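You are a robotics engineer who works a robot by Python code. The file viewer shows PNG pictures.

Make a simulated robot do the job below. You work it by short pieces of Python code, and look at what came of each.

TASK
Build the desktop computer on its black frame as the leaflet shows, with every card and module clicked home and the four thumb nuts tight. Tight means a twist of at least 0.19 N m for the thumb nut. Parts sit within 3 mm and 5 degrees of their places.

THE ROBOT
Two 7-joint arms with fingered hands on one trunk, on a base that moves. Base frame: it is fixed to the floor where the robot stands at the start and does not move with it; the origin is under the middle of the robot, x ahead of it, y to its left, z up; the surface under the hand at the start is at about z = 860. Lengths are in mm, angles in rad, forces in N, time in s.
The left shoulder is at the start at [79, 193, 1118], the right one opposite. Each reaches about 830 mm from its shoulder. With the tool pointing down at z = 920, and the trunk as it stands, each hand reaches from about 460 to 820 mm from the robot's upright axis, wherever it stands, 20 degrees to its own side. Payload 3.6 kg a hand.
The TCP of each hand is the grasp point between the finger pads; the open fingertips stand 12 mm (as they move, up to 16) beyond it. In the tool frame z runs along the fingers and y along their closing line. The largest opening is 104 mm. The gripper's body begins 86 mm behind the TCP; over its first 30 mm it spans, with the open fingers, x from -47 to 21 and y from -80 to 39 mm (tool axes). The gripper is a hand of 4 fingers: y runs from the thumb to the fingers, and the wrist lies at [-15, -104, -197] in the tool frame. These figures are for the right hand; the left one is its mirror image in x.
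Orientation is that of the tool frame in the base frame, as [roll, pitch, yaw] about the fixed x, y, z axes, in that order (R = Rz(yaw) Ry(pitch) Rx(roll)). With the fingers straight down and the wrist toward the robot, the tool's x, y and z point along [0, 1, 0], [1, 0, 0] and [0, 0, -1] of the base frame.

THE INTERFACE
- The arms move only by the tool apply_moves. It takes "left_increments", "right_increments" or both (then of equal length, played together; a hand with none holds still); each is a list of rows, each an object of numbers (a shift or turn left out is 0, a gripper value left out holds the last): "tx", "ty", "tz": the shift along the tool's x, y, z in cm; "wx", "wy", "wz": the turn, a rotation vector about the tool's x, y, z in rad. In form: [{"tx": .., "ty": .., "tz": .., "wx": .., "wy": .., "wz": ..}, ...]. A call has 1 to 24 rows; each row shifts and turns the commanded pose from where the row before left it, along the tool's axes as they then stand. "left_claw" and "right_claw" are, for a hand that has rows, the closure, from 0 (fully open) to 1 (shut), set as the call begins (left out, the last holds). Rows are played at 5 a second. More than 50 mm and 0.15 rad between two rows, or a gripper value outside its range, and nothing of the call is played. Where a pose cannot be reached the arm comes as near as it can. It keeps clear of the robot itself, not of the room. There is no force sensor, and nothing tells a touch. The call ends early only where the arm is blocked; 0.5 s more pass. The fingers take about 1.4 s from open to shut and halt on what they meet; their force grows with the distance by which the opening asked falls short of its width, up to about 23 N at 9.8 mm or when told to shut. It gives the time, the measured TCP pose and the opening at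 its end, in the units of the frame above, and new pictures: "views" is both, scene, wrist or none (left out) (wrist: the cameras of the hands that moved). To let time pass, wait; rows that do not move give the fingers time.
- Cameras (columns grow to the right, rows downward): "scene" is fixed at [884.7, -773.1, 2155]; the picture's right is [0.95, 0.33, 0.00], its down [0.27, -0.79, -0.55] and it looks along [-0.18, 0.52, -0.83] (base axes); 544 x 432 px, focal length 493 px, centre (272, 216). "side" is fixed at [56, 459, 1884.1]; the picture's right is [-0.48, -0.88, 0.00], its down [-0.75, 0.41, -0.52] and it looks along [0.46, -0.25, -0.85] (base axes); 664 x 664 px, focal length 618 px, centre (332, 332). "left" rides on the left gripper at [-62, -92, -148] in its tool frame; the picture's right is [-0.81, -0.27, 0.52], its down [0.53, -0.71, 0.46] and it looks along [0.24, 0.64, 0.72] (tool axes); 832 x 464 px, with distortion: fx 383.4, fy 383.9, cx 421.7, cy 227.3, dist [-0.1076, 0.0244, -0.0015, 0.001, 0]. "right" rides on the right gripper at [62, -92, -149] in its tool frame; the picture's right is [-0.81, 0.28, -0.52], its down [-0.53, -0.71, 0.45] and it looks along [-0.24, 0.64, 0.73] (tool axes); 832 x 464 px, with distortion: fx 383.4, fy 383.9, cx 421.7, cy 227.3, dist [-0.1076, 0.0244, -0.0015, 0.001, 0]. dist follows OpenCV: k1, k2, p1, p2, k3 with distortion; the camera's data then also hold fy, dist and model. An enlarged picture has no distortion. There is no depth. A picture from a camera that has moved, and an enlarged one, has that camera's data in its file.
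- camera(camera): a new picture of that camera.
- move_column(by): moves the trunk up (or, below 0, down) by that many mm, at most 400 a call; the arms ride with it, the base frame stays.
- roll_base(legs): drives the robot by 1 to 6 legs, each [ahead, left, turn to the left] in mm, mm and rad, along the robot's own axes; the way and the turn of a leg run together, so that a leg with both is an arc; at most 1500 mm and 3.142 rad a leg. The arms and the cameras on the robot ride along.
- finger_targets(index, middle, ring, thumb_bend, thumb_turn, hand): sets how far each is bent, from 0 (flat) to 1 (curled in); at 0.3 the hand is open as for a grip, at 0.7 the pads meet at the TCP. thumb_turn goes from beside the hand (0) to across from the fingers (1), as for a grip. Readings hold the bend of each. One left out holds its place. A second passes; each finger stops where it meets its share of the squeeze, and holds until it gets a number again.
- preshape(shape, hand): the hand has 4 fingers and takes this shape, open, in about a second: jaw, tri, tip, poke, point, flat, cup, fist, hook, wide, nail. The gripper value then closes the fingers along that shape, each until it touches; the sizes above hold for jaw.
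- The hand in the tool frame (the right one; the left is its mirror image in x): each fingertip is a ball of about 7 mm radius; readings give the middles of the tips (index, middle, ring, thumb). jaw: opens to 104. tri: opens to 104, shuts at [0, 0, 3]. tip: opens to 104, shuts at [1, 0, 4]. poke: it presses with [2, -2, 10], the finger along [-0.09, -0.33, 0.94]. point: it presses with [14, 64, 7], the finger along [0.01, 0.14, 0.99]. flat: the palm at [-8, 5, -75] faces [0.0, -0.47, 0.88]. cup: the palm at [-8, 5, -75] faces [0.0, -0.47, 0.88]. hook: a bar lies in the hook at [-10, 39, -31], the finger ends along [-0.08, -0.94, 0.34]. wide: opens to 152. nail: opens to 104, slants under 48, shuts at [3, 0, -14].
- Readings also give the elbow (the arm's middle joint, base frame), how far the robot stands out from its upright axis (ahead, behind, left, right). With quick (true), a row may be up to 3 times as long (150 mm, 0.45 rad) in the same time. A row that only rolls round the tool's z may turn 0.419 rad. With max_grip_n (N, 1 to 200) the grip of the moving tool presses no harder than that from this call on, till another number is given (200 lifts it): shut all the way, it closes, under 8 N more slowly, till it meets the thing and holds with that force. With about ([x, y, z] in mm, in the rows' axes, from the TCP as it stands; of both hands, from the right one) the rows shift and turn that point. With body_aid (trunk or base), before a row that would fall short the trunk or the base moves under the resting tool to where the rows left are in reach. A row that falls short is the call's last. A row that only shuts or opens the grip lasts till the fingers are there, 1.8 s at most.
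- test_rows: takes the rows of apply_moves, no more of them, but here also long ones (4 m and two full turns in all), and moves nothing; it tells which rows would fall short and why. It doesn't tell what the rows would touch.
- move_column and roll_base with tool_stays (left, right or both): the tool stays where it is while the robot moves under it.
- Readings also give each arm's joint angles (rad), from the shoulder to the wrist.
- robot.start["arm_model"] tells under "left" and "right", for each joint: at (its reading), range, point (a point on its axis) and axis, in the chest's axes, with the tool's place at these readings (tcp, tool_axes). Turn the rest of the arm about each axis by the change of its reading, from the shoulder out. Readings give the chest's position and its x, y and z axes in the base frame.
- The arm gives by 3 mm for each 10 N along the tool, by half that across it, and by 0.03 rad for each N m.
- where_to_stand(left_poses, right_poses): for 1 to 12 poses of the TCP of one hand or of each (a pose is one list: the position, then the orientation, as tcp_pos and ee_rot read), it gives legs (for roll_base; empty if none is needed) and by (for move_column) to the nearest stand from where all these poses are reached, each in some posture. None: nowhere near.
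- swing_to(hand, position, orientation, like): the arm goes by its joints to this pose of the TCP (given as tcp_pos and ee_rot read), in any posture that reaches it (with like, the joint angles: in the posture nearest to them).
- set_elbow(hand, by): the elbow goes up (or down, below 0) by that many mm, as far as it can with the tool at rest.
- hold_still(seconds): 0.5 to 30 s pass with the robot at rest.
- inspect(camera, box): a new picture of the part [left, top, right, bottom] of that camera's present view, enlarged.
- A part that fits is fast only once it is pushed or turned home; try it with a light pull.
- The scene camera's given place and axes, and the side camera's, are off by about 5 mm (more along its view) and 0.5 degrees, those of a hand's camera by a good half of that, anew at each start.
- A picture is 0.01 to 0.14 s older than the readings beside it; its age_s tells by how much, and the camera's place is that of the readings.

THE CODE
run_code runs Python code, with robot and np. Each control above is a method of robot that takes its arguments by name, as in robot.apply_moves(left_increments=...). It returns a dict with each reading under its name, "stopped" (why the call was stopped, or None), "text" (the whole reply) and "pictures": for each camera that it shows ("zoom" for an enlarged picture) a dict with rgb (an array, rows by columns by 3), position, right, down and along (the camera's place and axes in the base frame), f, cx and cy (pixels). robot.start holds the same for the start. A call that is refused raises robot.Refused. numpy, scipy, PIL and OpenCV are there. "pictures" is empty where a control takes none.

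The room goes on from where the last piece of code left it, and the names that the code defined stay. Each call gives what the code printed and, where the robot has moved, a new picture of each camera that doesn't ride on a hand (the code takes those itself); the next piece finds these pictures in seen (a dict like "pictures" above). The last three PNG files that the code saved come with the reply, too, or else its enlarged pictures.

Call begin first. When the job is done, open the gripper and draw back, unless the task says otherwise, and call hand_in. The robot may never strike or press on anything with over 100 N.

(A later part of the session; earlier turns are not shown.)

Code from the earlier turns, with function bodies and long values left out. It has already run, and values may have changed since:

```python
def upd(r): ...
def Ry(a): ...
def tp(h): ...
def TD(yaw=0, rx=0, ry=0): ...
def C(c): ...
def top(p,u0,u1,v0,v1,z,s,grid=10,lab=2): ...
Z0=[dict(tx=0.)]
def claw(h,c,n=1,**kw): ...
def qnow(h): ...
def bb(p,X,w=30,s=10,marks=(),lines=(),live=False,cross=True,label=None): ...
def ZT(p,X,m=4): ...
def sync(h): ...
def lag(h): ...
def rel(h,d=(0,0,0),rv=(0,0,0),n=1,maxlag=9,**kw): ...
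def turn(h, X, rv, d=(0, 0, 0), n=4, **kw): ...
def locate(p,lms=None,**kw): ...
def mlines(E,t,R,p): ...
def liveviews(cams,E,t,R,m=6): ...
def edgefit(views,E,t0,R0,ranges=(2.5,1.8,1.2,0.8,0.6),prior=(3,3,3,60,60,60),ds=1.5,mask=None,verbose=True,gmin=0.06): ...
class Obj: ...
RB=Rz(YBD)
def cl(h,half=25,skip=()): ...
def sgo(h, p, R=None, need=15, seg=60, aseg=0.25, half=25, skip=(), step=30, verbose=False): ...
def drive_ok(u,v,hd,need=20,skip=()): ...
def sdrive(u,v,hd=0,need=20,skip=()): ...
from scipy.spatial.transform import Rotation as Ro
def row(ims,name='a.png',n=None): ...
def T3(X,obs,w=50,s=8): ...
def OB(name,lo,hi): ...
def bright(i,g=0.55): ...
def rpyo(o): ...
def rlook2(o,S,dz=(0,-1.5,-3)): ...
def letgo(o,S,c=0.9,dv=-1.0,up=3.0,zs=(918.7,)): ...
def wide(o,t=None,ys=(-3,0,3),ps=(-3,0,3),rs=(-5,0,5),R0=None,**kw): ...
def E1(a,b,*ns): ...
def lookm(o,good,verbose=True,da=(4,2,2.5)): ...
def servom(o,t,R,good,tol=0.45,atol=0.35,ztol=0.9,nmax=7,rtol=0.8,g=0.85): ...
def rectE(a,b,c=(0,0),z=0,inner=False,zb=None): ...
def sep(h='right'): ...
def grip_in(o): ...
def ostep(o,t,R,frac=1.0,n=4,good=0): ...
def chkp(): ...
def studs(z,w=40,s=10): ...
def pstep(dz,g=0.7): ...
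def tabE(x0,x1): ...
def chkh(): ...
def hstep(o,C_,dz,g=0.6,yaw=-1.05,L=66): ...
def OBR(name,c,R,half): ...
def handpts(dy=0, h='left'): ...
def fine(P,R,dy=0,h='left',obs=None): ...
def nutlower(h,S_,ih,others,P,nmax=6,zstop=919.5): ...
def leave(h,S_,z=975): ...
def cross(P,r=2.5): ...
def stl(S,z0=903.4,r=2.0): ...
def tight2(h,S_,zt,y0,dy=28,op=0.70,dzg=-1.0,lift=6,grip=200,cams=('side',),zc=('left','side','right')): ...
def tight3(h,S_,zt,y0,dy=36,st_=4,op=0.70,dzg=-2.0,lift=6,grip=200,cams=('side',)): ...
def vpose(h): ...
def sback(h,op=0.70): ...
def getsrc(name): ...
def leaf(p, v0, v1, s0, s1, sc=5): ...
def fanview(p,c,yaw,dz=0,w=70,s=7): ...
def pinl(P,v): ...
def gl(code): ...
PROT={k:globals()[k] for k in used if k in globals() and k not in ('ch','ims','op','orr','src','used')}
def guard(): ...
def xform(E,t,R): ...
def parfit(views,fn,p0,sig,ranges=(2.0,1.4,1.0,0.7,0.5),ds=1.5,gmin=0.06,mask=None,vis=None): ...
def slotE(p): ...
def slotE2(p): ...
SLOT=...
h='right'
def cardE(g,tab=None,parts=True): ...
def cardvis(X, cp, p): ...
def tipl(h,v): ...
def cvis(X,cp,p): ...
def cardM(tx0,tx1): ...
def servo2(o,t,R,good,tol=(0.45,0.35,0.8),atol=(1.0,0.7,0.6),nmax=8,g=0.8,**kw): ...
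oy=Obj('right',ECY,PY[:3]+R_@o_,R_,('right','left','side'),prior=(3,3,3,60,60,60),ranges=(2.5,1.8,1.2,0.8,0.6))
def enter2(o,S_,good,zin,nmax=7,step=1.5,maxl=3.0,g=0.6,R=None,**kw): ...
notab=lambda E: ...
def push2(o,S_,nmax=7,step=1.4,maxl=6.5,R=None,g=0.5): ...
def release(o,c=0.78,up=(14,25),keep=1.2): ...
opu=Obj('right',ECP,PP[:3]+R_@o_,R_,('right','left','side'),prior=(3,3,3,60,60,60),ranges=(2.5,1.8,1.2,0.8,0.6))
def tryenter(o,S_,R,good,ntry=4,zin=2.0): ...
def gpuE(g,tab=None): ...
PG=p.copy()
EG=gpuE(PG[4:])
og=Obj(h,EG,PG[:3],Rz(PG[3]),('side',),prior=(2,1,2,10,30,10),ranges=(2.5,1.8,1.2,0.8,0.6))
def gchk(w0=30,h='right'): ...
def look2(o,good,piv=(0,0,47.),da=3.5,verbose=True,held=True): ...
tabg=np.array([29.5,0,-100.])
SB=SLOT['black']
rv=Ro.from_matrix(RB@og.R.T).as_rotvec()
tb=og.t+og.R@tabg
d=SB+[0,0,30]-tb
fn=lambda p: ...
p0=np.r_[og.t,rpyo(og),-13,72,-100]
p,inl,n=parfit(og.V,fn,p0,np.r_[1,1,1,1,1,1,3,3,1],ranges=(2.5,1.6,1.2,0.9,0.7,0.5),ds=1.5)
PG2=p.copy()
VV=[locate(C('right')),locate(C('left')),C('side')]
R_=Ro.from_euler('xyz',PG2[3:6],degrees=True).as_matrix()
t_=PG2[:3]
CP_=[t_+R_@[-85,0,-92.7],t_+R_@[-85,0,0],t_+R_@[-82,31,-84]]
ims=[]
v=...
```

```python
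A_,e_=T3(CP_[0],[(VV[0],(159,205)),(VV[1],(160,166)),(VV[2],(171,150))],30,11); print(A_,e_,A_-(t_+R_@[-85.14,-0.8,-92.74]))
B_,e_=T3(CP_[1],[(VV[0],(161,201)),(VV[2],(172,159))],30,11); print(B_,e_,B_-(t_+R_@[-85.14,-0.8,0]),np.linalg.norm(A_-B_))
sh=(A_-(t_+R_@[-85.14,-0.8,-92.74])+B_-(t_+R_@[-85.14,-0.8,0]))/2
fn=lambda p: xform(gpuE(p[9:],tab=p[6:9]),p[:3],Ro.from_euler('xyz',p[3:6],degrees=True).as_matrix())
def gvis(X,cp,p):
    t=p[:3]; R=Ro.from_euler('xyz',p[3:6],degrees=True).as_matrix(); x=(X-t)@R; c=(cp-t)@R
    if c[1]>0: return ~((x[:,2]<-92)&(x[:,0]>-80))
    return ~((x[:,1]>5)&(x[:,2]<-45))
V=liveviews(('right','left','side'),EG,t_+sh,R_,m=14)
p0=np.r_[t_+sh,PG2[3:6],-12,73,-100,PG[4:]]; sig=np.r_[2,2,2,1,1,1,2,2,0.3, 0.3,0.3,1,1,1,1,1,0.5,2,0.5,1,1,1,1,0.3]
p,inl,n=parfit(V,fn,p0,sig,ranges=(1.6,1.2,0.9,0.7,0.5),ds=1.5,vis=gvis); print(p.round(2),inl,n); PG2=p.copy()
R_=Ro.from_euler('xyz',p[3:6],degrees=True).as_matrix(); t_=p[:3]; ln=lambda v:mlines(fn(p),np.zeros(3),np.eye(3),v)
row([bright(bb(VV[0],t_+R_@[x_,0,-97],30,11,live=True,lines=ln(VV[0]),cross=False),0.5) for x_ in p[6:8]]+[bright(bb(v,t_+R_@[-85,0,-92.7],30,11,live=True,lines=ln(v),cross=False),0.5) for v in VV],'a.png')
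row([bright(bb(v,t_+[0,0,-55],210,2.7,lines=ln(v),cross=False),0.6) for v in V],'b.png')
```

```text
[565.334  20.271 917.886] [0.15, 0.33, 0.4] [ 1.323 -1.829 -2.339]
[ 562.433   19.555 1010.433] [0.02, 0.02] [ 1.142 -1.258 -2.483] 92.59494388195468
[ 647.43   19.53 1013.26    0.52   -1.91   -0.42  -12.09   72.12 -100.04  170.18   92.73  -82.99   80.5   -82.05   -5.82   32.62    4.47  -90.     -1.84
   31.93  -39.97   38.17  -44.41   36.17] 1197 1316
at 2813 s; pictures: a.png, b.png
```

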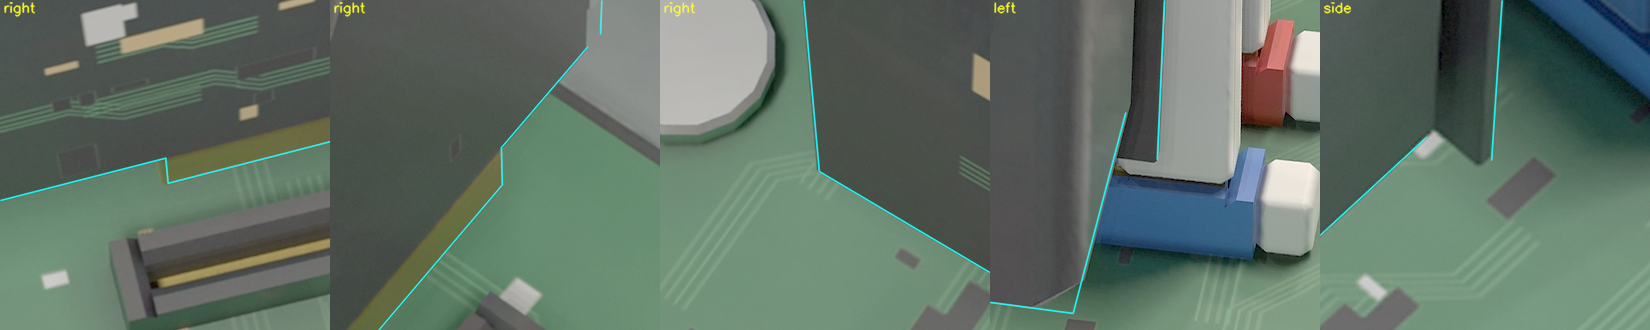

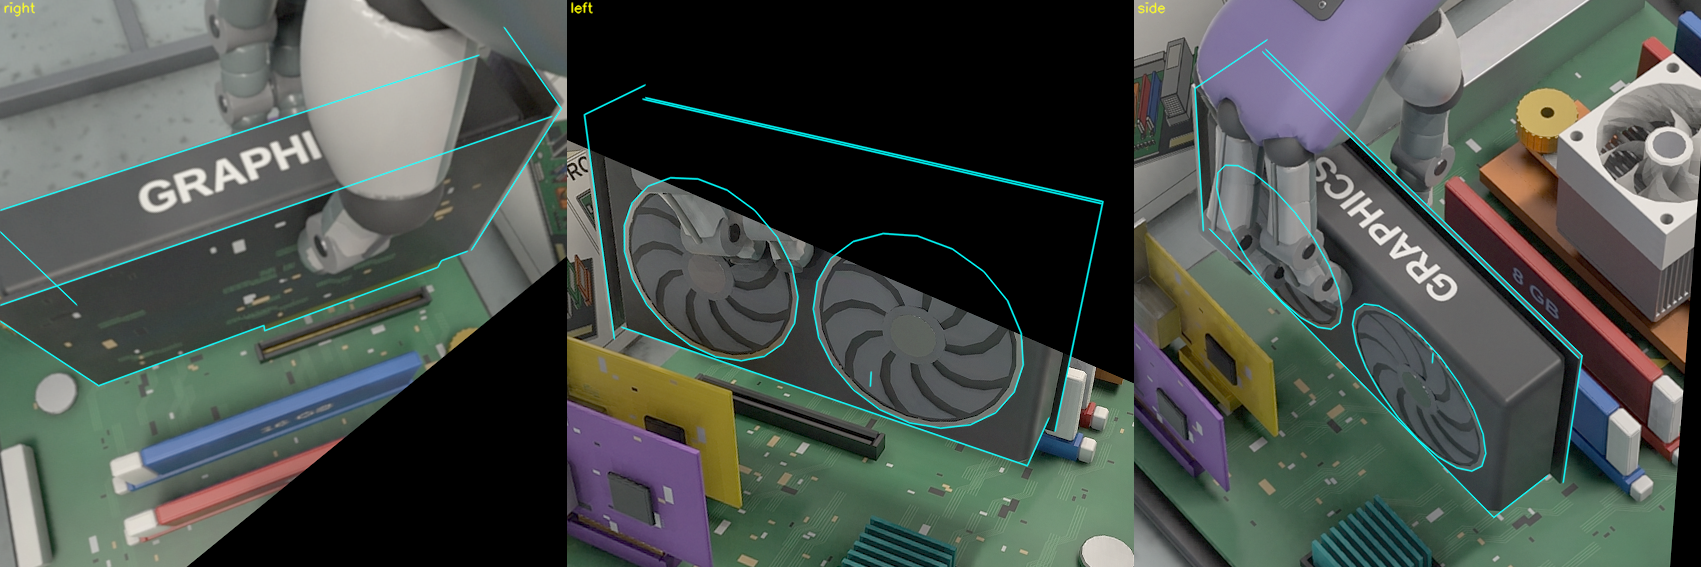

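```python
o_=np.array([30.0,0,-100.04]); g_=PG2[9:]
E=gpuE(g_,tab=PG2[6:9]); H_=g_[1]
E=[(a,b_,[np.array([0,-1.,0])]) if (min(a[2],b_[2])<-93) else (a,b_,ns) for a,b_,ns in E]
E+=[E1((PG2[6],-0.8,-H_),(PG2[7],-0.8,-H_),(0,-1,0))]
E=[e for e in E if not (abs(e[0][0]-g_[2])<1e-6 and abs(e[1][0]-g_[2])<1e-6 and abs(e[0][2]-e[1][2])>10)]
EG2=[(a-o_,b_-o_,ns) for a,b_,ns in E]
og=Obj(h,EG2,t_+R_@o_,R_,('right','left','side'),prior=(3,3,3,60,60,60),ranges=(2.0,1.4,1.0,0.7,0.6))
GK=dict(piv=(-20,15,78),da=1.5)
sync(h); n0=look2(og,0)
og.move(SB+[0,0,12]-og.t,rv=Ro.from_matrix(RB@og.R.T).as_rotvec(),n=4); look2(og,0.9*n0,**GK)
print(servo2(og,SB+[0,0,7],RB,0.88*n0,tol=(0.8,0.8,1.2),atol=(0.8,0.6,0.5),nmax=4,**GK))
def gends(o,L=42,w=30,s=12,cam='right'):
    v=locate(C(cam)); ims=[]
    for x_ in (-L,L):
        X_=o.t+o.R@[x_,0,-2]; ims.append(bright(bb(v,X_,w,s,live=True,lines=mlines(o.E,o.t,o.R,v)+mlines(slotE2([*SB,91.8,8.66]),np.zeros(3),np.eye(3),v),cross=False),0.5))
    return ims
row(gends(og)+[bright(bb(v,og.t+og.R@[-115,0,7],30,12,lines=mlines(og.E,og.t,og.R,v),cross=False),0.5) for v in og.V[1:]],'a.png')
```

```text
t [680.73  20.12 914.27] rpy [ 0.5  -1.9  -0.42] 1247  slip [-0.  -0.1 -0. ] lag [0. 0. 0.]
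t [681.    17.99 899.  ] rpy [-0.16 -0.12 -0.89] 1199  slip [0.2 0.  0. ] lag [ 2.8 -2.   2.8]
t [679.33  18.06 893.48] rpy [-0.12 -0.25 -0.85] 1259  slip [ 0.2  0.  -0.1] lag [ 0.6 -1.4  1.8]
True
at 2815 s; pictures: scene, side, a.png
```

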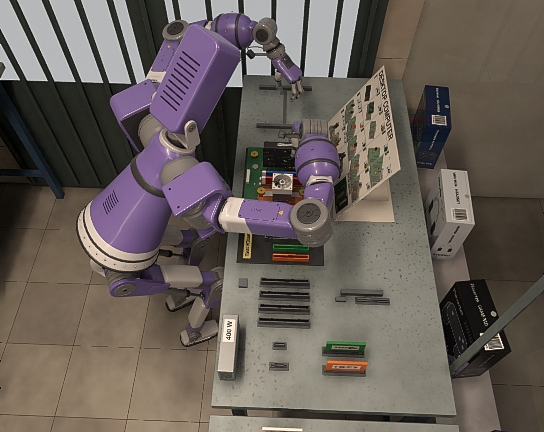

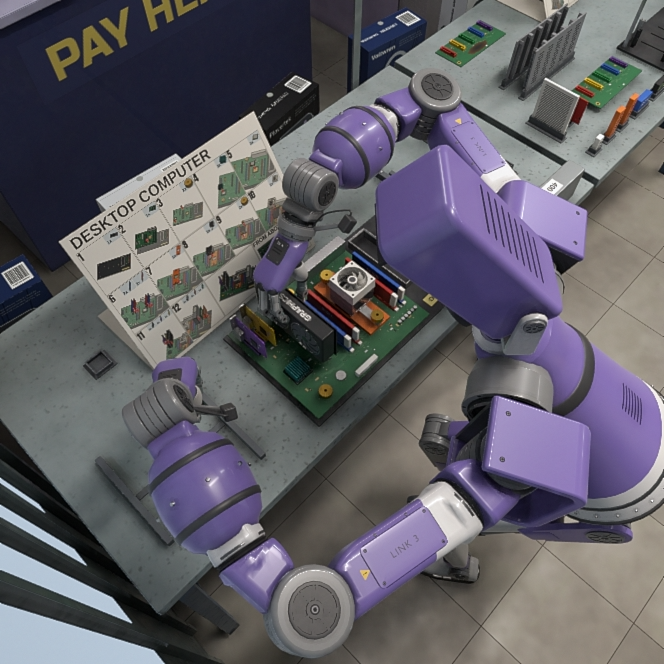

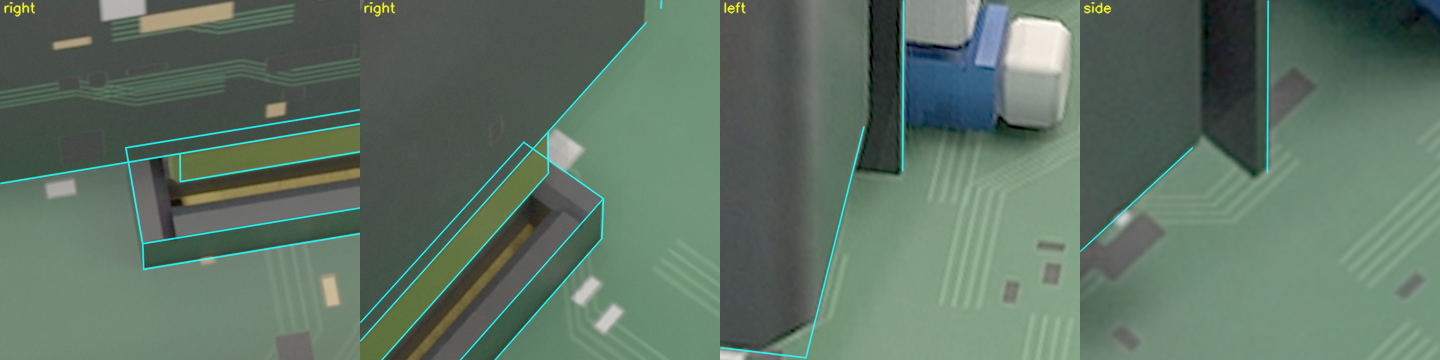

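```python
def tryenter(o,S_,R,good,ntry=4,zin=2.0,tol=(0.55,0.5,0.8),atol=(1.5,1.0,1.0),zab=1.9,amax=2.0,**kw):
    for k in range(ntry):
        ok=servo2(o,S_+[0,0,zab],R,good,tol=tol,atol=atol,nmax=6,**kw)
        if not ok: print('not centred'); continue
        sync(o.h); e=S_[:2]-o.t[:2]
        o.move(np.r_[0.7*e,S_[2]-zin-0.5-o.t[2]],n=2); look2(o,good,**kw)
        e=S_[:2]-o.t[:2]; a=rpyo(o)
        if np.abs(e).max()<1.0 and abs(a[1])<amax and o.t[2]<S_[2]-0.8: print('entered'); return True
        print('back out',e); o.move(np.r_[0,0,S_[2]+3.5-o.t[2]],n=2); look2(o,good,**kw)
    return False
ok=tryenter(og,SB,RB,1000,ntry=3,tol=(0.5,0.45,0.8),atol=(1.0,0.5,0.4),zab=2.2,amax=1.2,**GK); print(ok,grip_in(og))
row(gends(og)+[bright(bb(v,og.t+og.R@[-115,0,7],30,12,lines=mlines(og.E,og.t,og.R,v),cross=False),0.5) for v in og.V[1:]],'a.png')
```

```text
t [678.64  19.33 889.47] rpy [ 0.26 -0.03 -2.03] 1258  slip [-0.5 -0.6  0.2] lag [ 1.9 -0.4  2. ]
t [678.69  17.99 888.16] rpy [-0.18  0.01 -1.39] 1241  slip [-0.1 -0.  -0. ] lag [ 1.  -1.3  1.3]
t [680.03  19.02 889.06] rpy [ 0.03 -0.26 -0.32] 1263  slip [ 0.4  0.3 -0. ] lag [ 1.3 -1.7  2.1]
t [679.26  18.99 889.11] rpy [ 0.03  0.25 -0.77] 1264  slip [-0. -0. -0.] lag [ 1.2 -1.5  2.5]
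t [683.53  18.94 885.47] rpy [ 0.32 -2.98 -0.54] 1196 multi slip [4.6 0.7 0.8] lag [-1.4 -0.9 -0.5]
back out [-4.082 -0.166]
t [682.78  19.53 889.68] rpy [ 0.2  -1.8   1.74] 1188 multi slip [-1.2  0.5 -0.8] lag [ 0.4 -1.2  0.6]
t [679.73  18.83 889.01] rpy [ 0.06 -0.59 -1.33] 1138  slip [ 0.4 -0.4  0.3] lag [-1.  -0.6  0.7]
t [678.89  17.87 888.98] rpy [-0.54 -0.37 -2.78] 1254  slip [-0.2 -0.9  0.3] lag [-1.3 -0.5  0.4]
t [680.06  17.73 888.65] rpy [-0.44 -0.13 -1.09] 1209  slip [ 0.3 -0.1  0.1] lag [-0.7 -1.4  0.2]
t [681.21  19.23 888.45] rpy [-0.   -0.19 -0.98] 1285  slip [ 0.   0.1 -0.1] lag [ 1.5 -0.2  0.3]
t [678.49  19.4  888.04] rpy [ 0.04  0.28 -1.  ] 1187  slip [-0.1 -0.   0. ] lag [0.6 0.1 0.9]
t [679.62  18.44 888.89] rpy [ 0.02  0.18 -0.99] 1273  slip [ 0.2  0.  -0. ] lag [-0.1 -0.7 -1.1]
not centred
t [682.76  18.28 885.46] rpy [-0.01 -2.62 -1.79] 1219  slip [ 3.7 -0.6  0.7] lag [0.9 0.2 1.9]
back out [-3.309  0.488]
t [682.99  17.14 889.73] rpy [-0.3  -2.49 -1.8 ] 1255  slip [-0.2 -0.4 -0.2] lag [0.6 0.4 2.2]
False [-27.6  34.6  84.  -11.5  35.7  79.4 -20.5  -2.7  82.2]
at 2824 s; pictures: scene, side, a.png
```

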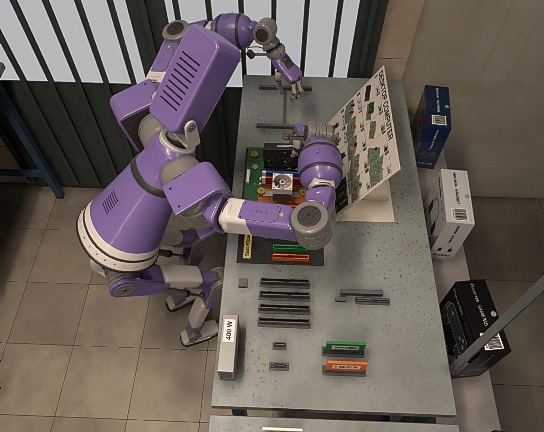

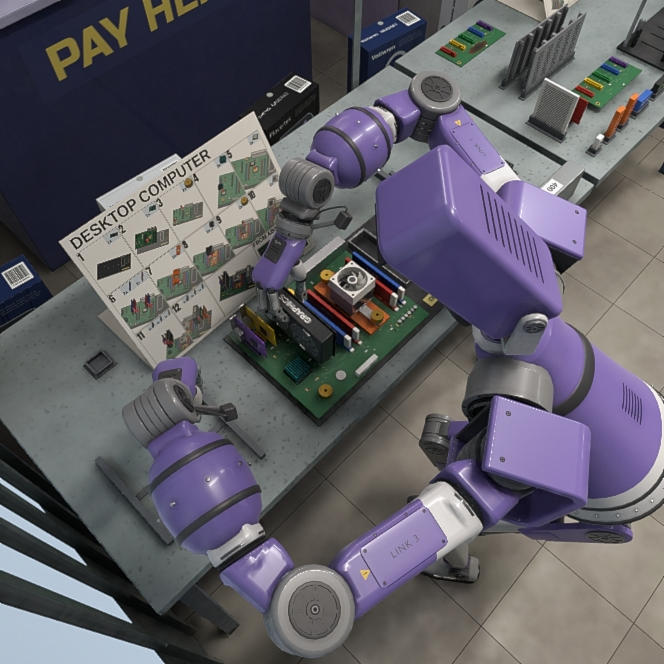

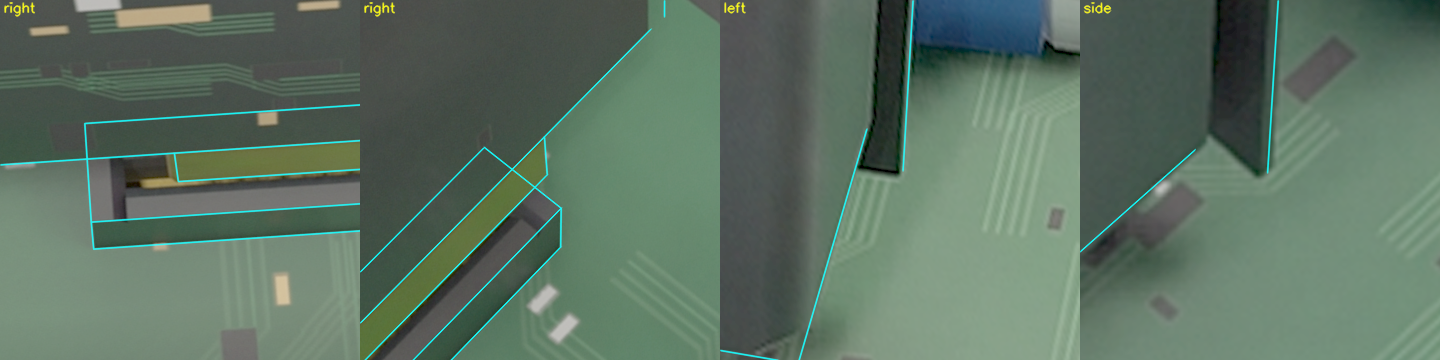

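```python
upd(robot.apply_moves(right_increments=Z0*2,max_grip_n=20)); look2(og,1000,**GK)
RT2=RB@Ry(2.2); T2=SB+[-0.9,0,4.0]
og.move((0,0,2.5),n=2); look2(og,1000,**GK)
print(servo2(og,T2,RT2,1000,tol=(0.6,0.45,0.8),atol=(1.0,0.7,0.45),nmax=8,**GK))
def corners(o,L=42.1):
    a=o.t+o.R@[L,0,0]-(SB+RB@[L,0,0]); b_=o.t+o.R@[-L,0,0]-(SB+RB@[-L,0,0]); return a,b_
sync(h)
for i in range(4):
    a_,b_=corners(og); print('   far',a_.round(1),'near',b_.round(1))
    if a_[2]<-2.0 or abs(a_[0]+0.5)>1.6 or abs(a_[1])>1.2: break
    rv=Ro.from_matrix(RT2@og.R.T).as_rotvec()
    og.move(np.r_[np.clip(0.6*(T2[:2]-og.t[:2]),-0.7,0.7),-1.6],rv=np.clip(0.5*rv,-0.008,0.008),n=2); look2(og,1000,**GK)
a_,b_=corners(og); print('   far',a_.round(1),'near',b_.round(1))
row(gends(og),'a.png')
```

```text
t [683.81  17.78 889.15] rpy [-0.43 -2.67 -0.76] 1168  slip [ 0.5  0.3 -0.2] lag [0.8 0.6 1.9]
t [683.76  17.1  892.25] rpy [-0.65 -3.3  -1.63] 1245  slip [ 0.7 -0.7  0.3] lag [0.8 1.  0.6]
t [679.63  18.13 891.81] rpy [ 0.15  1.5  -0.85] 1308  slip [ 0.8 -0.1  0.2] lag [ 0.7 -0.5  1.8]
t [679.37  19.17 890.06] rpy [-0.12  2.01  0.18] 1261  slip [ 0.5  0.6 -0.2] lag [ 0.2 -0.4  1.1]
t [678.43  19.71 890.89] rpy [ 0.13  2.43 -0.54] 1194  slip [ 0.   0.1 -0. ] lag [-0.3  0.8  1.8]
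t [679.2   19.8  890.66] rpy [ 0.17  1.98 -0.82] 1096  slip [0.1 0.  0.1] lag [0.  1.4 1.8]
t [678.69  18.69 889.43] rpy [ 0.12  2.16 -1.03] 1271  slip [-0.  -0.   0.1] lag [-1.   0.3 -0.2]
t [678.8   18.71 889.9 ] rpy [ 0.06  2.17 -1.  ] 1244  slip [ 0.1  0.  -0.1] lag [ 0.2 -0.3 -0.1]
True
   far [-0.7 -0.1  1.7] near [-0.6 -0.   4.9]
t [678.4   17.87 888.7 ] rpy [ 0.1   2.13 -1.  ] 1210  slip [-0.  -0.1  0. ] lag [0.1 0.1 1.2]
   far [-1.1 -0.9  0.5] near [-1.  -0.9  3.7]
t [678.62  18.58 886.97] rpy [-0.39  2.02 -1.02] 1237  slip [0.  0.1 0.1] lag [-0.6  0.8  1. ]
   far [-0.9 -0.2 -1.1] near [-0.8 -0.1  1.9]
t [681.12  17.51 886.48] rpy [-0.64  0.36 -0.43] 1233  slip [ 3.1 -0.7  0.4] lag [-0.6 -0.4  1.2]
   far [ 1.7 -0.9 -0.4] near [ 1.7 -1.6  0.1]
   far [ 1.7 -0.9 -0.4] near [ 1.7 -1.6  0.1]
at 2831 s; pictures: scene, side, a.png
```

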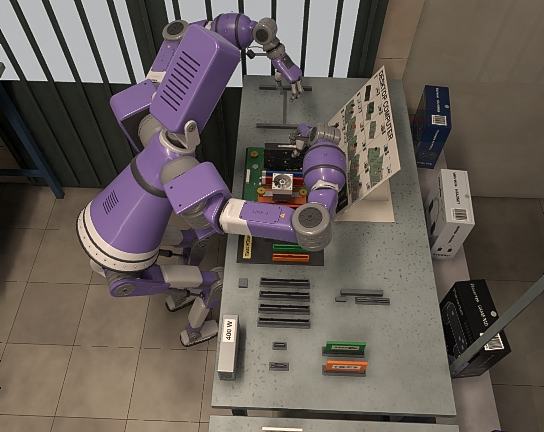

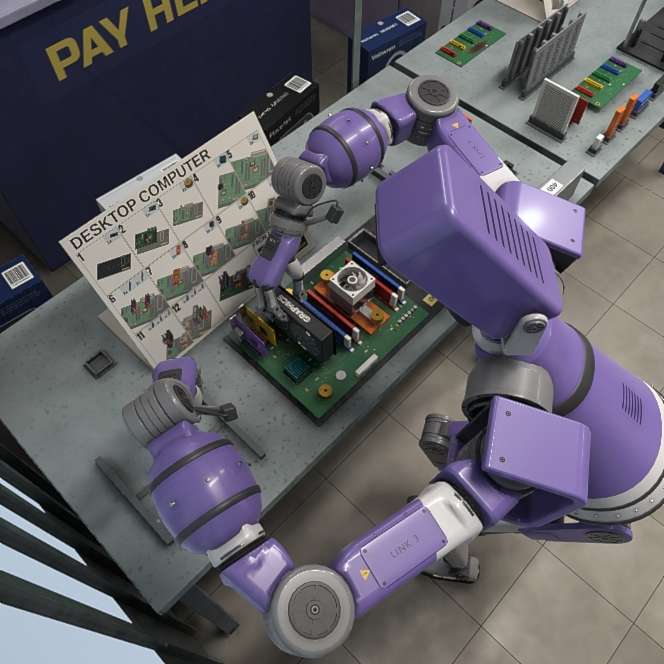

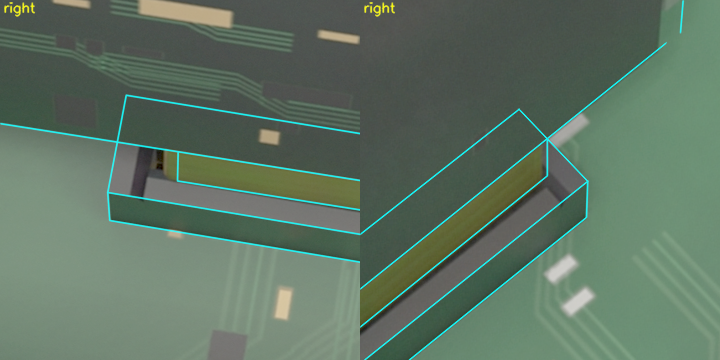

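```python
og.move((0,0,4.5),n=2); look2(og,1000,**GK)
RT3=RB@Ry(-2.3); T3_=SB+[0.1,0,3.6]
print(servo2(og,T3_+[0,0,0.6],RT3,1000,tol=(0.6,0.5,0.9),atol=(1.0,0.7,0.5),nmax=8,**GK))
sync(h)
for i in range(6):
    a_,b_=corners(og); print('   far',a_.round(1),'near',b_.round(1))
    if b_[2]<-4.2 or abs(b_[0])>1.7 or abs(b_[1])>1.3: break
    rv=Ro.from_matrix(RT3@og.R.T).as_rotvec(); e=np.array([0.1-b_[0],-b_[1]])
    turn(h,og.t+og.R@[-42,0,0],np.clip(0.5*rv,-0.008,0.008),np.r_[np.clip(0.5*e,-0.7,0.7),-1.7],n=2,check=False); look2(og,1000,**GK)
a_,b_=corners(og); print('   far',a_.round(1),'near',b_.round(1),grip_in(og))
row(gends(og),'a.png')
```

```text
t [682.05  17.39 890.32] rpy [-0.62 -0.32 -0.11] 1328  slip [ 1.  -0.3  0. ] lag [ 0.1 -0.2 -0.2]
t [679.3   18.55 891.74] rpy [ 0.03 -2.38 -0.74] 1265  slip [-0.2  0.1 -0.3] lag [-0.6 -0.5  2.4]
t [680.06  18.83 890.16] rpy [ 0.17 -2.34 -1.11] 1246  slip [-0.1  0.1 -0.1] lag [ 1.8 -0.6  0. ]
True
   far [ 0.6 -0.1  5.3] near [0.7 0.2 1.8]
t [679.98  18.91 887.89] rpy [ 0.15 -2.37 -1.29] 1188  slip [-0.1 -0.  -0. ] lag [-1.3  1.7  0.8]
   far [ 0.5 -0.1  3. ] near [ 0.6  0.4 -0.5]
t [679.8   18.25 887.92] rpy [-0.04 -2.53 -2.1 ] 1256  slip [-0.3 -0.6  0.2] lag [-0.9  1.7  2.4]
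   far [ 0.3 -1.4  3.2] near [ 0.4  0.3 -0.5]
t [680.69  18.27 886.04] rpy [ 0.11 -3.64 -1.76] 1234  slip [ 1.3 -0.1  0.2] lag [-2.3 -0.4  1.6]
   far [ 1.1 -1.1  2.1] near [ 1.3  0.1 -3.2]
t [679.97  18.67 883.95] rpy [ 0.02 -3.45 -1.09] 1224  slip [ 0.6 -0.   0.1] lag [-2.5  0.8  1.4]
   far [ 0.4 -0.2 -0.1] near [ 0.6  0.  -5.2]
   far [ 0.4 -0.2 -0.1] near [ 0.6  0.  -5.2] [-27.7  33.9  85.1 -11.2  35.4  78.9 -20.6  -3.6  82.1]
at 2836 s; pictures: scene, side, a.png
```

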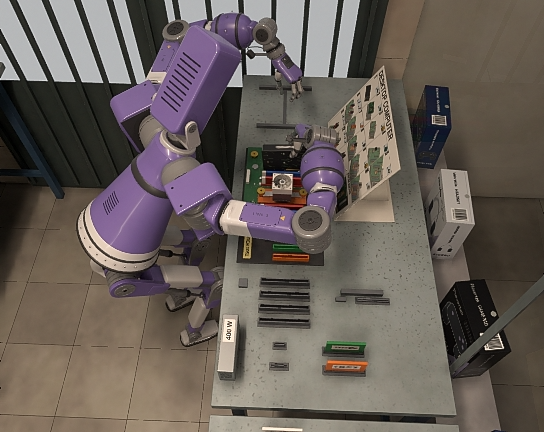

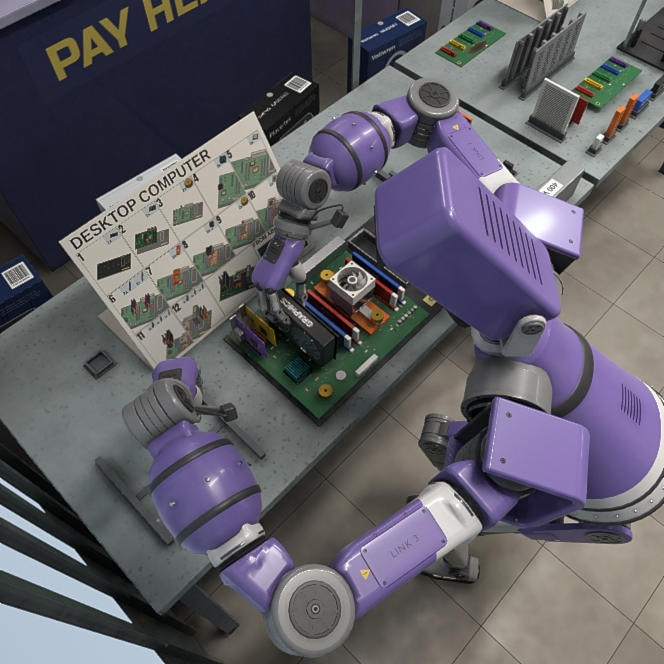

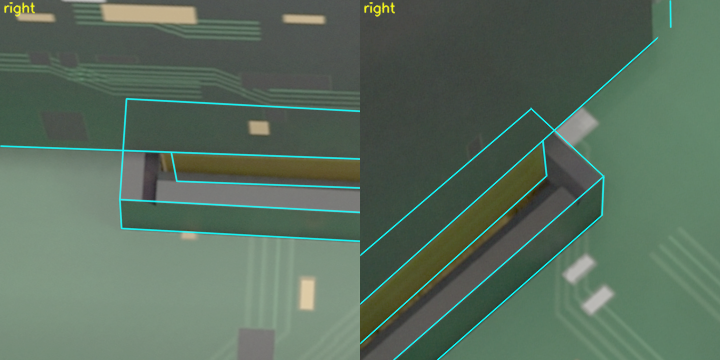

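```python
og.E=notab(EG2)
for i in range(5):
    a_,b_=corners(og); a=rpyo(og)
    if a[1]>-0.5: break
    if a_[0]>1.5 and a_[2]>-1: print('far corner on wall'); break
    dp=min(1.1,-a[1]); rv=np.radians([-0.4*a[0],dp,0.4*(-0.95-a[2])])
    turn(h,og.t+og.R@[-42,0,0],rv,np.r_[np.clip(-0.6*a_[0],-0.6,0.6),-0.4*b_[1],-0.2],n=2,check=False); look2(og,800,**GK)
    a_,b_=corners(og); print('   far',a_.round(1),'near',b_.round(1))
row(gends(og),'a.png')
```

```text
t [679.83  18.73 883.2 ] rpy [-0.12 -2.28 -1.  ] 1214  slip [-0.2  0.1 -0.1] lag [-1.5 -0.1  1.8]
   far [ 0.3 -0.1 -1.7] near [ 0.4 -0.  -5.1]
t [680.17  18.83 882.68] rpy [-0.29 -1.38 -0.86] 1202  slip [ 0.4 -0.1  0.1] lag [-2.3  0.7  4. ]
   far [ 0.7  0.1 -2.9] near [ 0.7 -0.  -4.9]
t [680.13  19.02 881.8 ] rpy [-0.43 -0.87 -0.57] 1226  slip [ 1.2 -0.1 -0.1] lag [-3.   1.1  4.2]
   far [ 0.7  0.5 -4.2] near [ 0.7 -0.  -5.4]
t [680.13  19.12 880.29] rpy [-0.39 -0.48 -0.73] 1190  slip [ 0.2 -0.2  0.1] lag [-2.   1.8  2.5]
   far [ 0.7  0.5 -6. ] near [ 0.7  0.2 -6.7]
at 2839 s; pictures: scene, side, a.png
```

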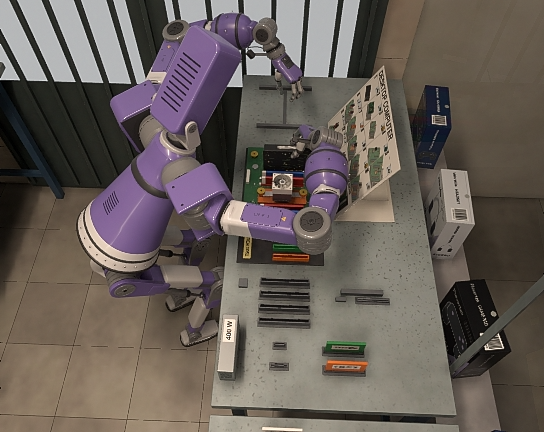

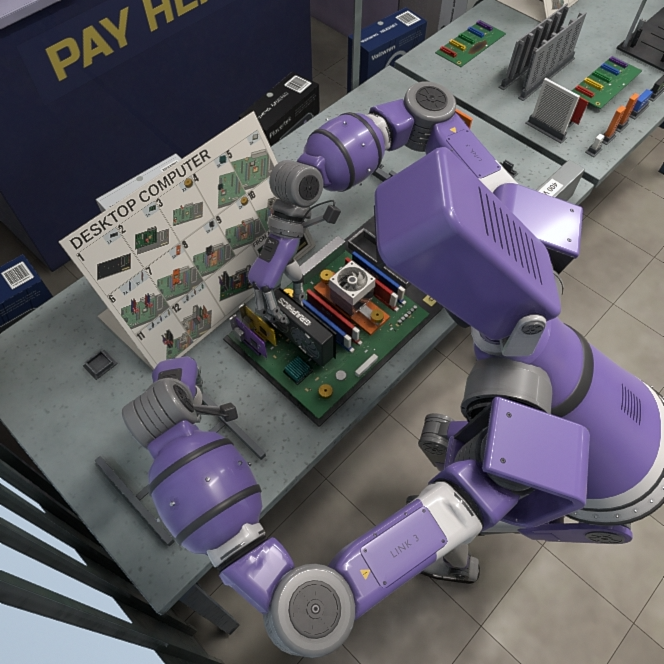

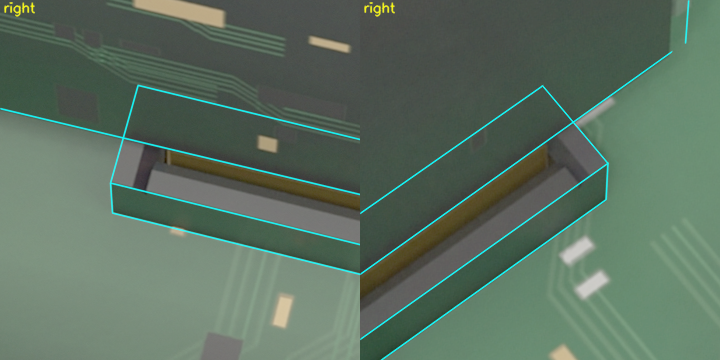

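```python
for i in range(6):
    rel(h,(0,0,-1.3),n=2,maxlag=13); look2(og,0,held=False); og.grab(); a_,b_=corners(og); print('   far',a_.round(1),'near',b_.round(1),grip_in(og))
    if lag(h)[2]>7.2: break
row(gends(og),'a.png')
```

```text
t [680.11  18.86 879.71] rpy [-0.08  0.12 -0.79] 1216  slip [-0.  -0.3 -0.6] lag [-1.8  1.8  3.2]
   far [ 0.7  0.2 -7. ] near [ 0.7 -0.  -6.8] [-27.   33.4  86.5  -9.6  34.2  79.1 -20.4  -3.3  83.3]
t [680.08  18.84 879.32] rpy [-0.36  0.03 -0.86] 1172  slip [-0.  -0.  -0.4] lag [-1.8  1.6  4.5]
   far [ 0.6  0.1 -7.3] near [ 0.6  0.  -7.3] [-27.1  33.8  87.4 -10.   34.4  80.8 -20.2  -3.8  83.6]
t [680.13  18.79 879.22] rpy [-1.11  0.04 -0.91] 1207  slip [ 0.1 -0.  -0.1] lag [-2.6  2.1  3.3]
   far [ 0.7  0.1 -7.4] near [ 0.7 -0.  -7.3] [-28.   33.1  85.4 -10.7  33.8  78.8 -20.4  -3.1  80.4]
t [680.12  18.79 879.2 ] rpy [-1.09  0.02 -0.87] 1193  slip [-0. -0. -0.] lag [-2.7  2.   4.6]
   far [ 0.7  0.1 -7.4] near [ 0.7 -0.  -7.4] [-28.1  33.1  85.3 -10.9  33.8  78.9 -20.4  -3.1  80.5]
t [679.72  19.07 879.37] rpy [ 0.06  0.03 -0.83] 1176  slip [-0.4  0.3  0.2] lag [-1.3  1.7  7.3]
   far [ 0.3  0.4 -7.3] near [ 0.3  0.2 -7.2] [-26.5  33.2  85.4  -8.4  34.7  79.3 -19.2  -3.3  81.9]
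at 2842 s; pictures: scene, side, a.png
```

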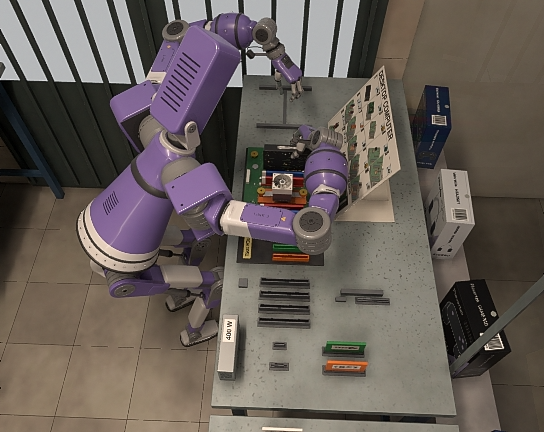

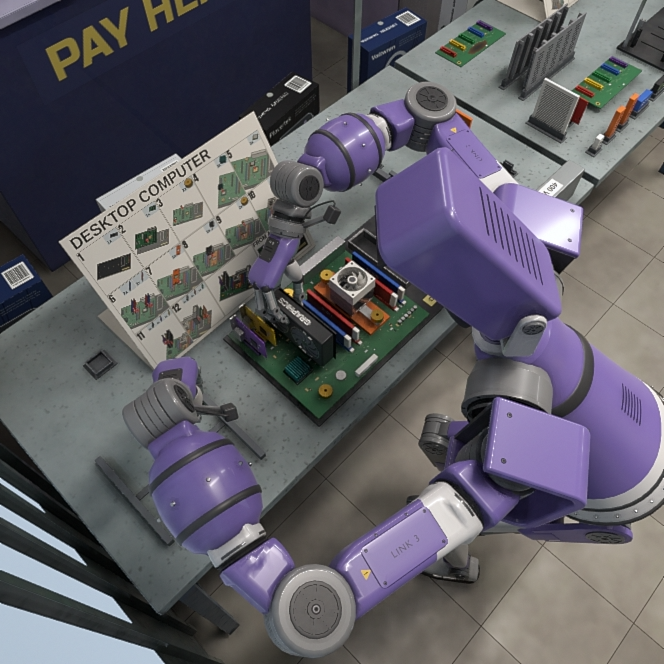

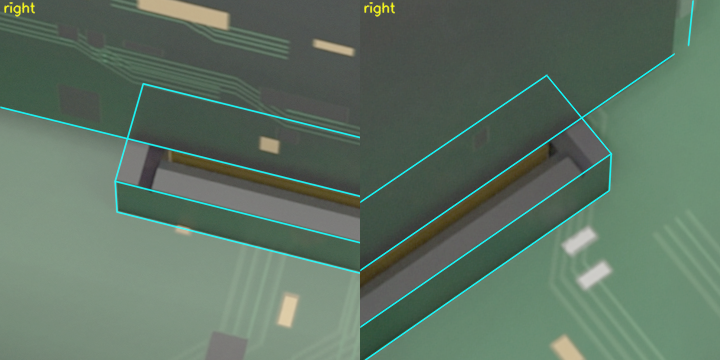

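```python
rel(h,(0,0,-0.8),n=2,maxlag=13); look2(og,0,held=False)
L_=lag(h); rel(h,(0.5*L_[0],0.5*L_[1],L_[2]-3.0),n=3,maxlag=13); look2(og,0,held=False)
L_=lag(h); rel(h,(0.5*L_[0],0.5*L_[1],max(0,L_[2]-2.0)),n=2,maxlag=13); look2(og,0,held=False)
claw(h,0.52,n=3); sync(h); look2(og,0,held=False); print(grip_in(og))
rel(h,(0,0,15),n=3); rel(h,(0,0,25),n=3); look2(og,0,held=False)
sgo(h,np.array([670,-20,1060.]),TD(80)); look2(og,0,held=False); look2(oy,0,held=False); look2(opu,0,held=False)
og.show(dz=45,w=210,sc=2.7,n=3,X=og.t+[-30,0,45])
```

```text
t [679.7   19.03 879.33] rpy [ 0.23  0.06 -0.85] 1187  slip [-0. -0. -0.] lag [-1.3  1.7  8.1]
t [679.68  18.99 879.43] rpy [ 0.17  0.03 -0.88] 1221  slip [-0.  -0.   0.1] lag [-0.7  0.8  3.3]
t [679.69  18.99 879.42] rpy [ 0.18  0.02 -0.88] 1207  slip [ 0.  0. -0.] lag [-0.3  0.5  2.1]
t [679.72  19.01 879.29] rpy [ 0.25  0.05 -0.85] 1220  slip [ 0.   0.  -0.1] lag [0. 0. 0.]
[-25.7  52.1  87.   -9.6  52.3  81.1 -20.5 -13.4  81.6]
t [679.72  18.97 879.27] rpy [ 0.25  0.05 -0.86] 1287  slip [-0. -0. -0.] lag [-2.2 -1.3  0.8]
t [679.82  19.11 879.23] rpy [ 0.32  0.05 -0.79] 1420  slip [ 0.1  0.1 -0. ] lag [0. 0. 0.]
t [705.37  75.58 880.22] rpy [ 0.34  0.03 -1.15] 579  slip [-0.1  0.  -0. ] lag [0. 0. 0.]
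t [698.89 104.62 880.26] rpy [ 0.31 -0.04 -1.67] 678  slip [-0.1  0.2  0.1] lag [0. 0. 0.]
at 2850 s; pictures: scene, side, a.png
```

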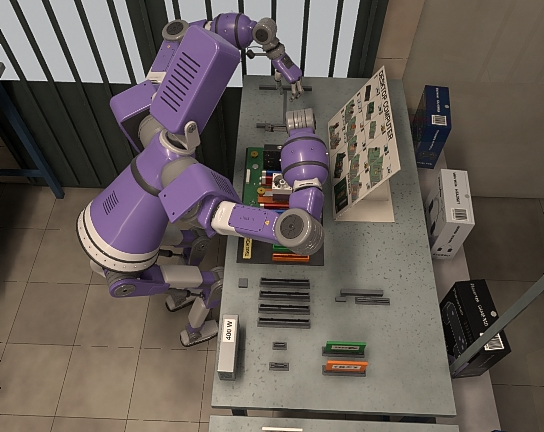

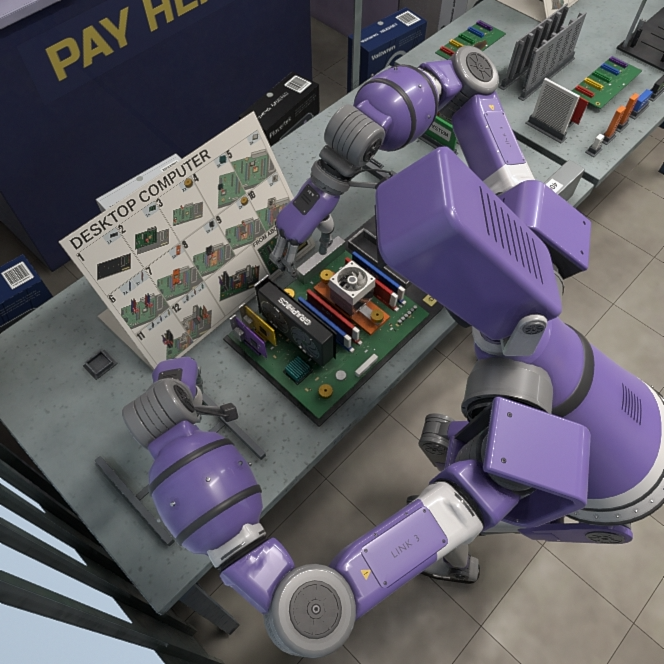

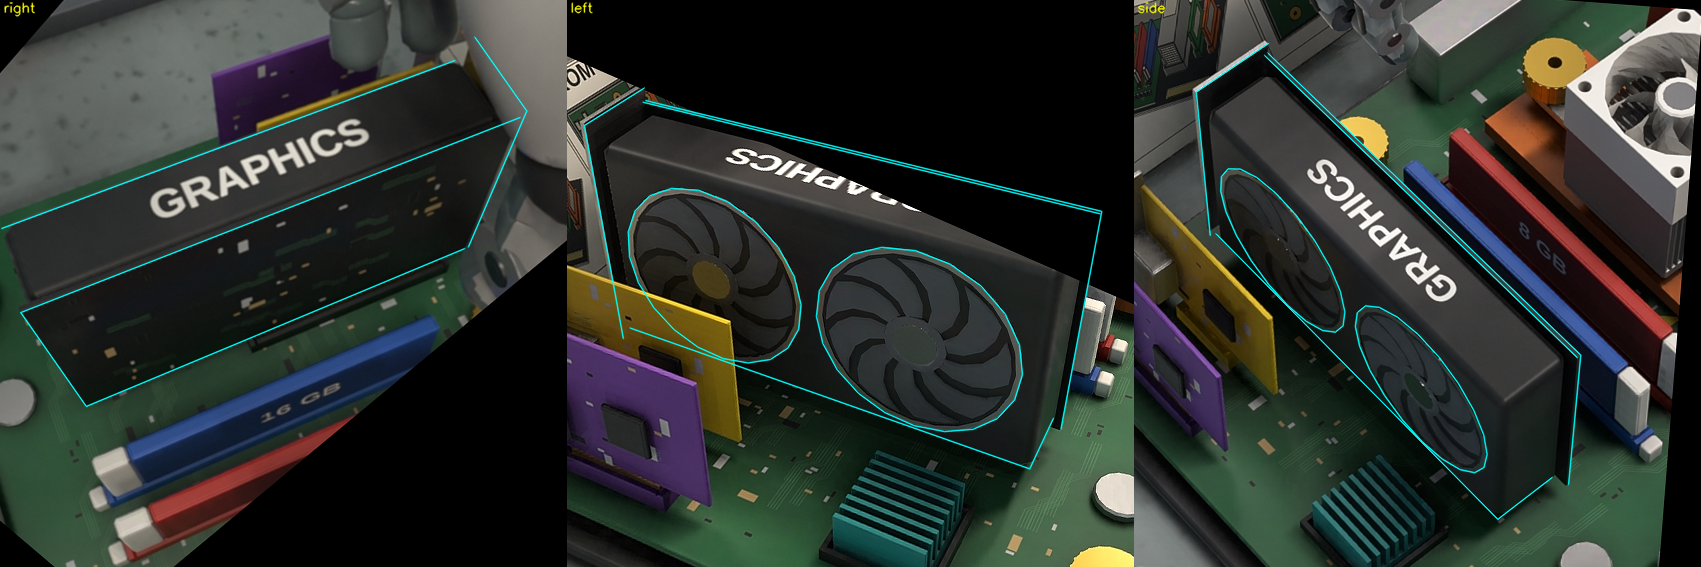

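```python
guard()
OB('gpu',(563,15,879),(737,53,984))
sgo('left',np.array([560,300,1050.]),TD(-10)); sgo('left',np.array([470,260,1080.]),TD(16))
sgo(h,np.array([640,-130,1085.]),TD(50))
print(drive_ok(150,-200,0)); sdrive(150,-200,0); print(tp('left')[0],tp(h)[0],cl('left'),cl(h))
sgo(h,np.array([660,-420,1020.]),TD(25))
sgo('left',np.array([640,-90,1075.]),TD(-25))
VB=[locate(C('right')),locate(C('left')),C('scene'),C('side')]; print([v.get('nLM') for v in VB],qnow(h).round(2))
ims=[]
for v in VB:
    z_=ZT(v,[[a_,b_,883] for a_ in (565,750) for b_ in (-325,-185)]); ims.append(bright(top(z_,565,750,-325,-185,883.4,3.1),0.6))
row(ims,'a.png')
```

```text
(95.79732769420934, 'gpu', 27, 'left')
base (array([ 145.891, -201.442]), np.float64(-1.097745043640714)) None
[ 545.848   34.408 1080.2  ] [ 505.503 -387.158 1085.   ] (96, 'gpu', 27) (168, 'parts', 28)
[21, 78, None, None] [-0.45  2.02  1.36  1.98  1.63 -1.14  0.44]
at 2866 s; pictures: scene, side, a.png
```

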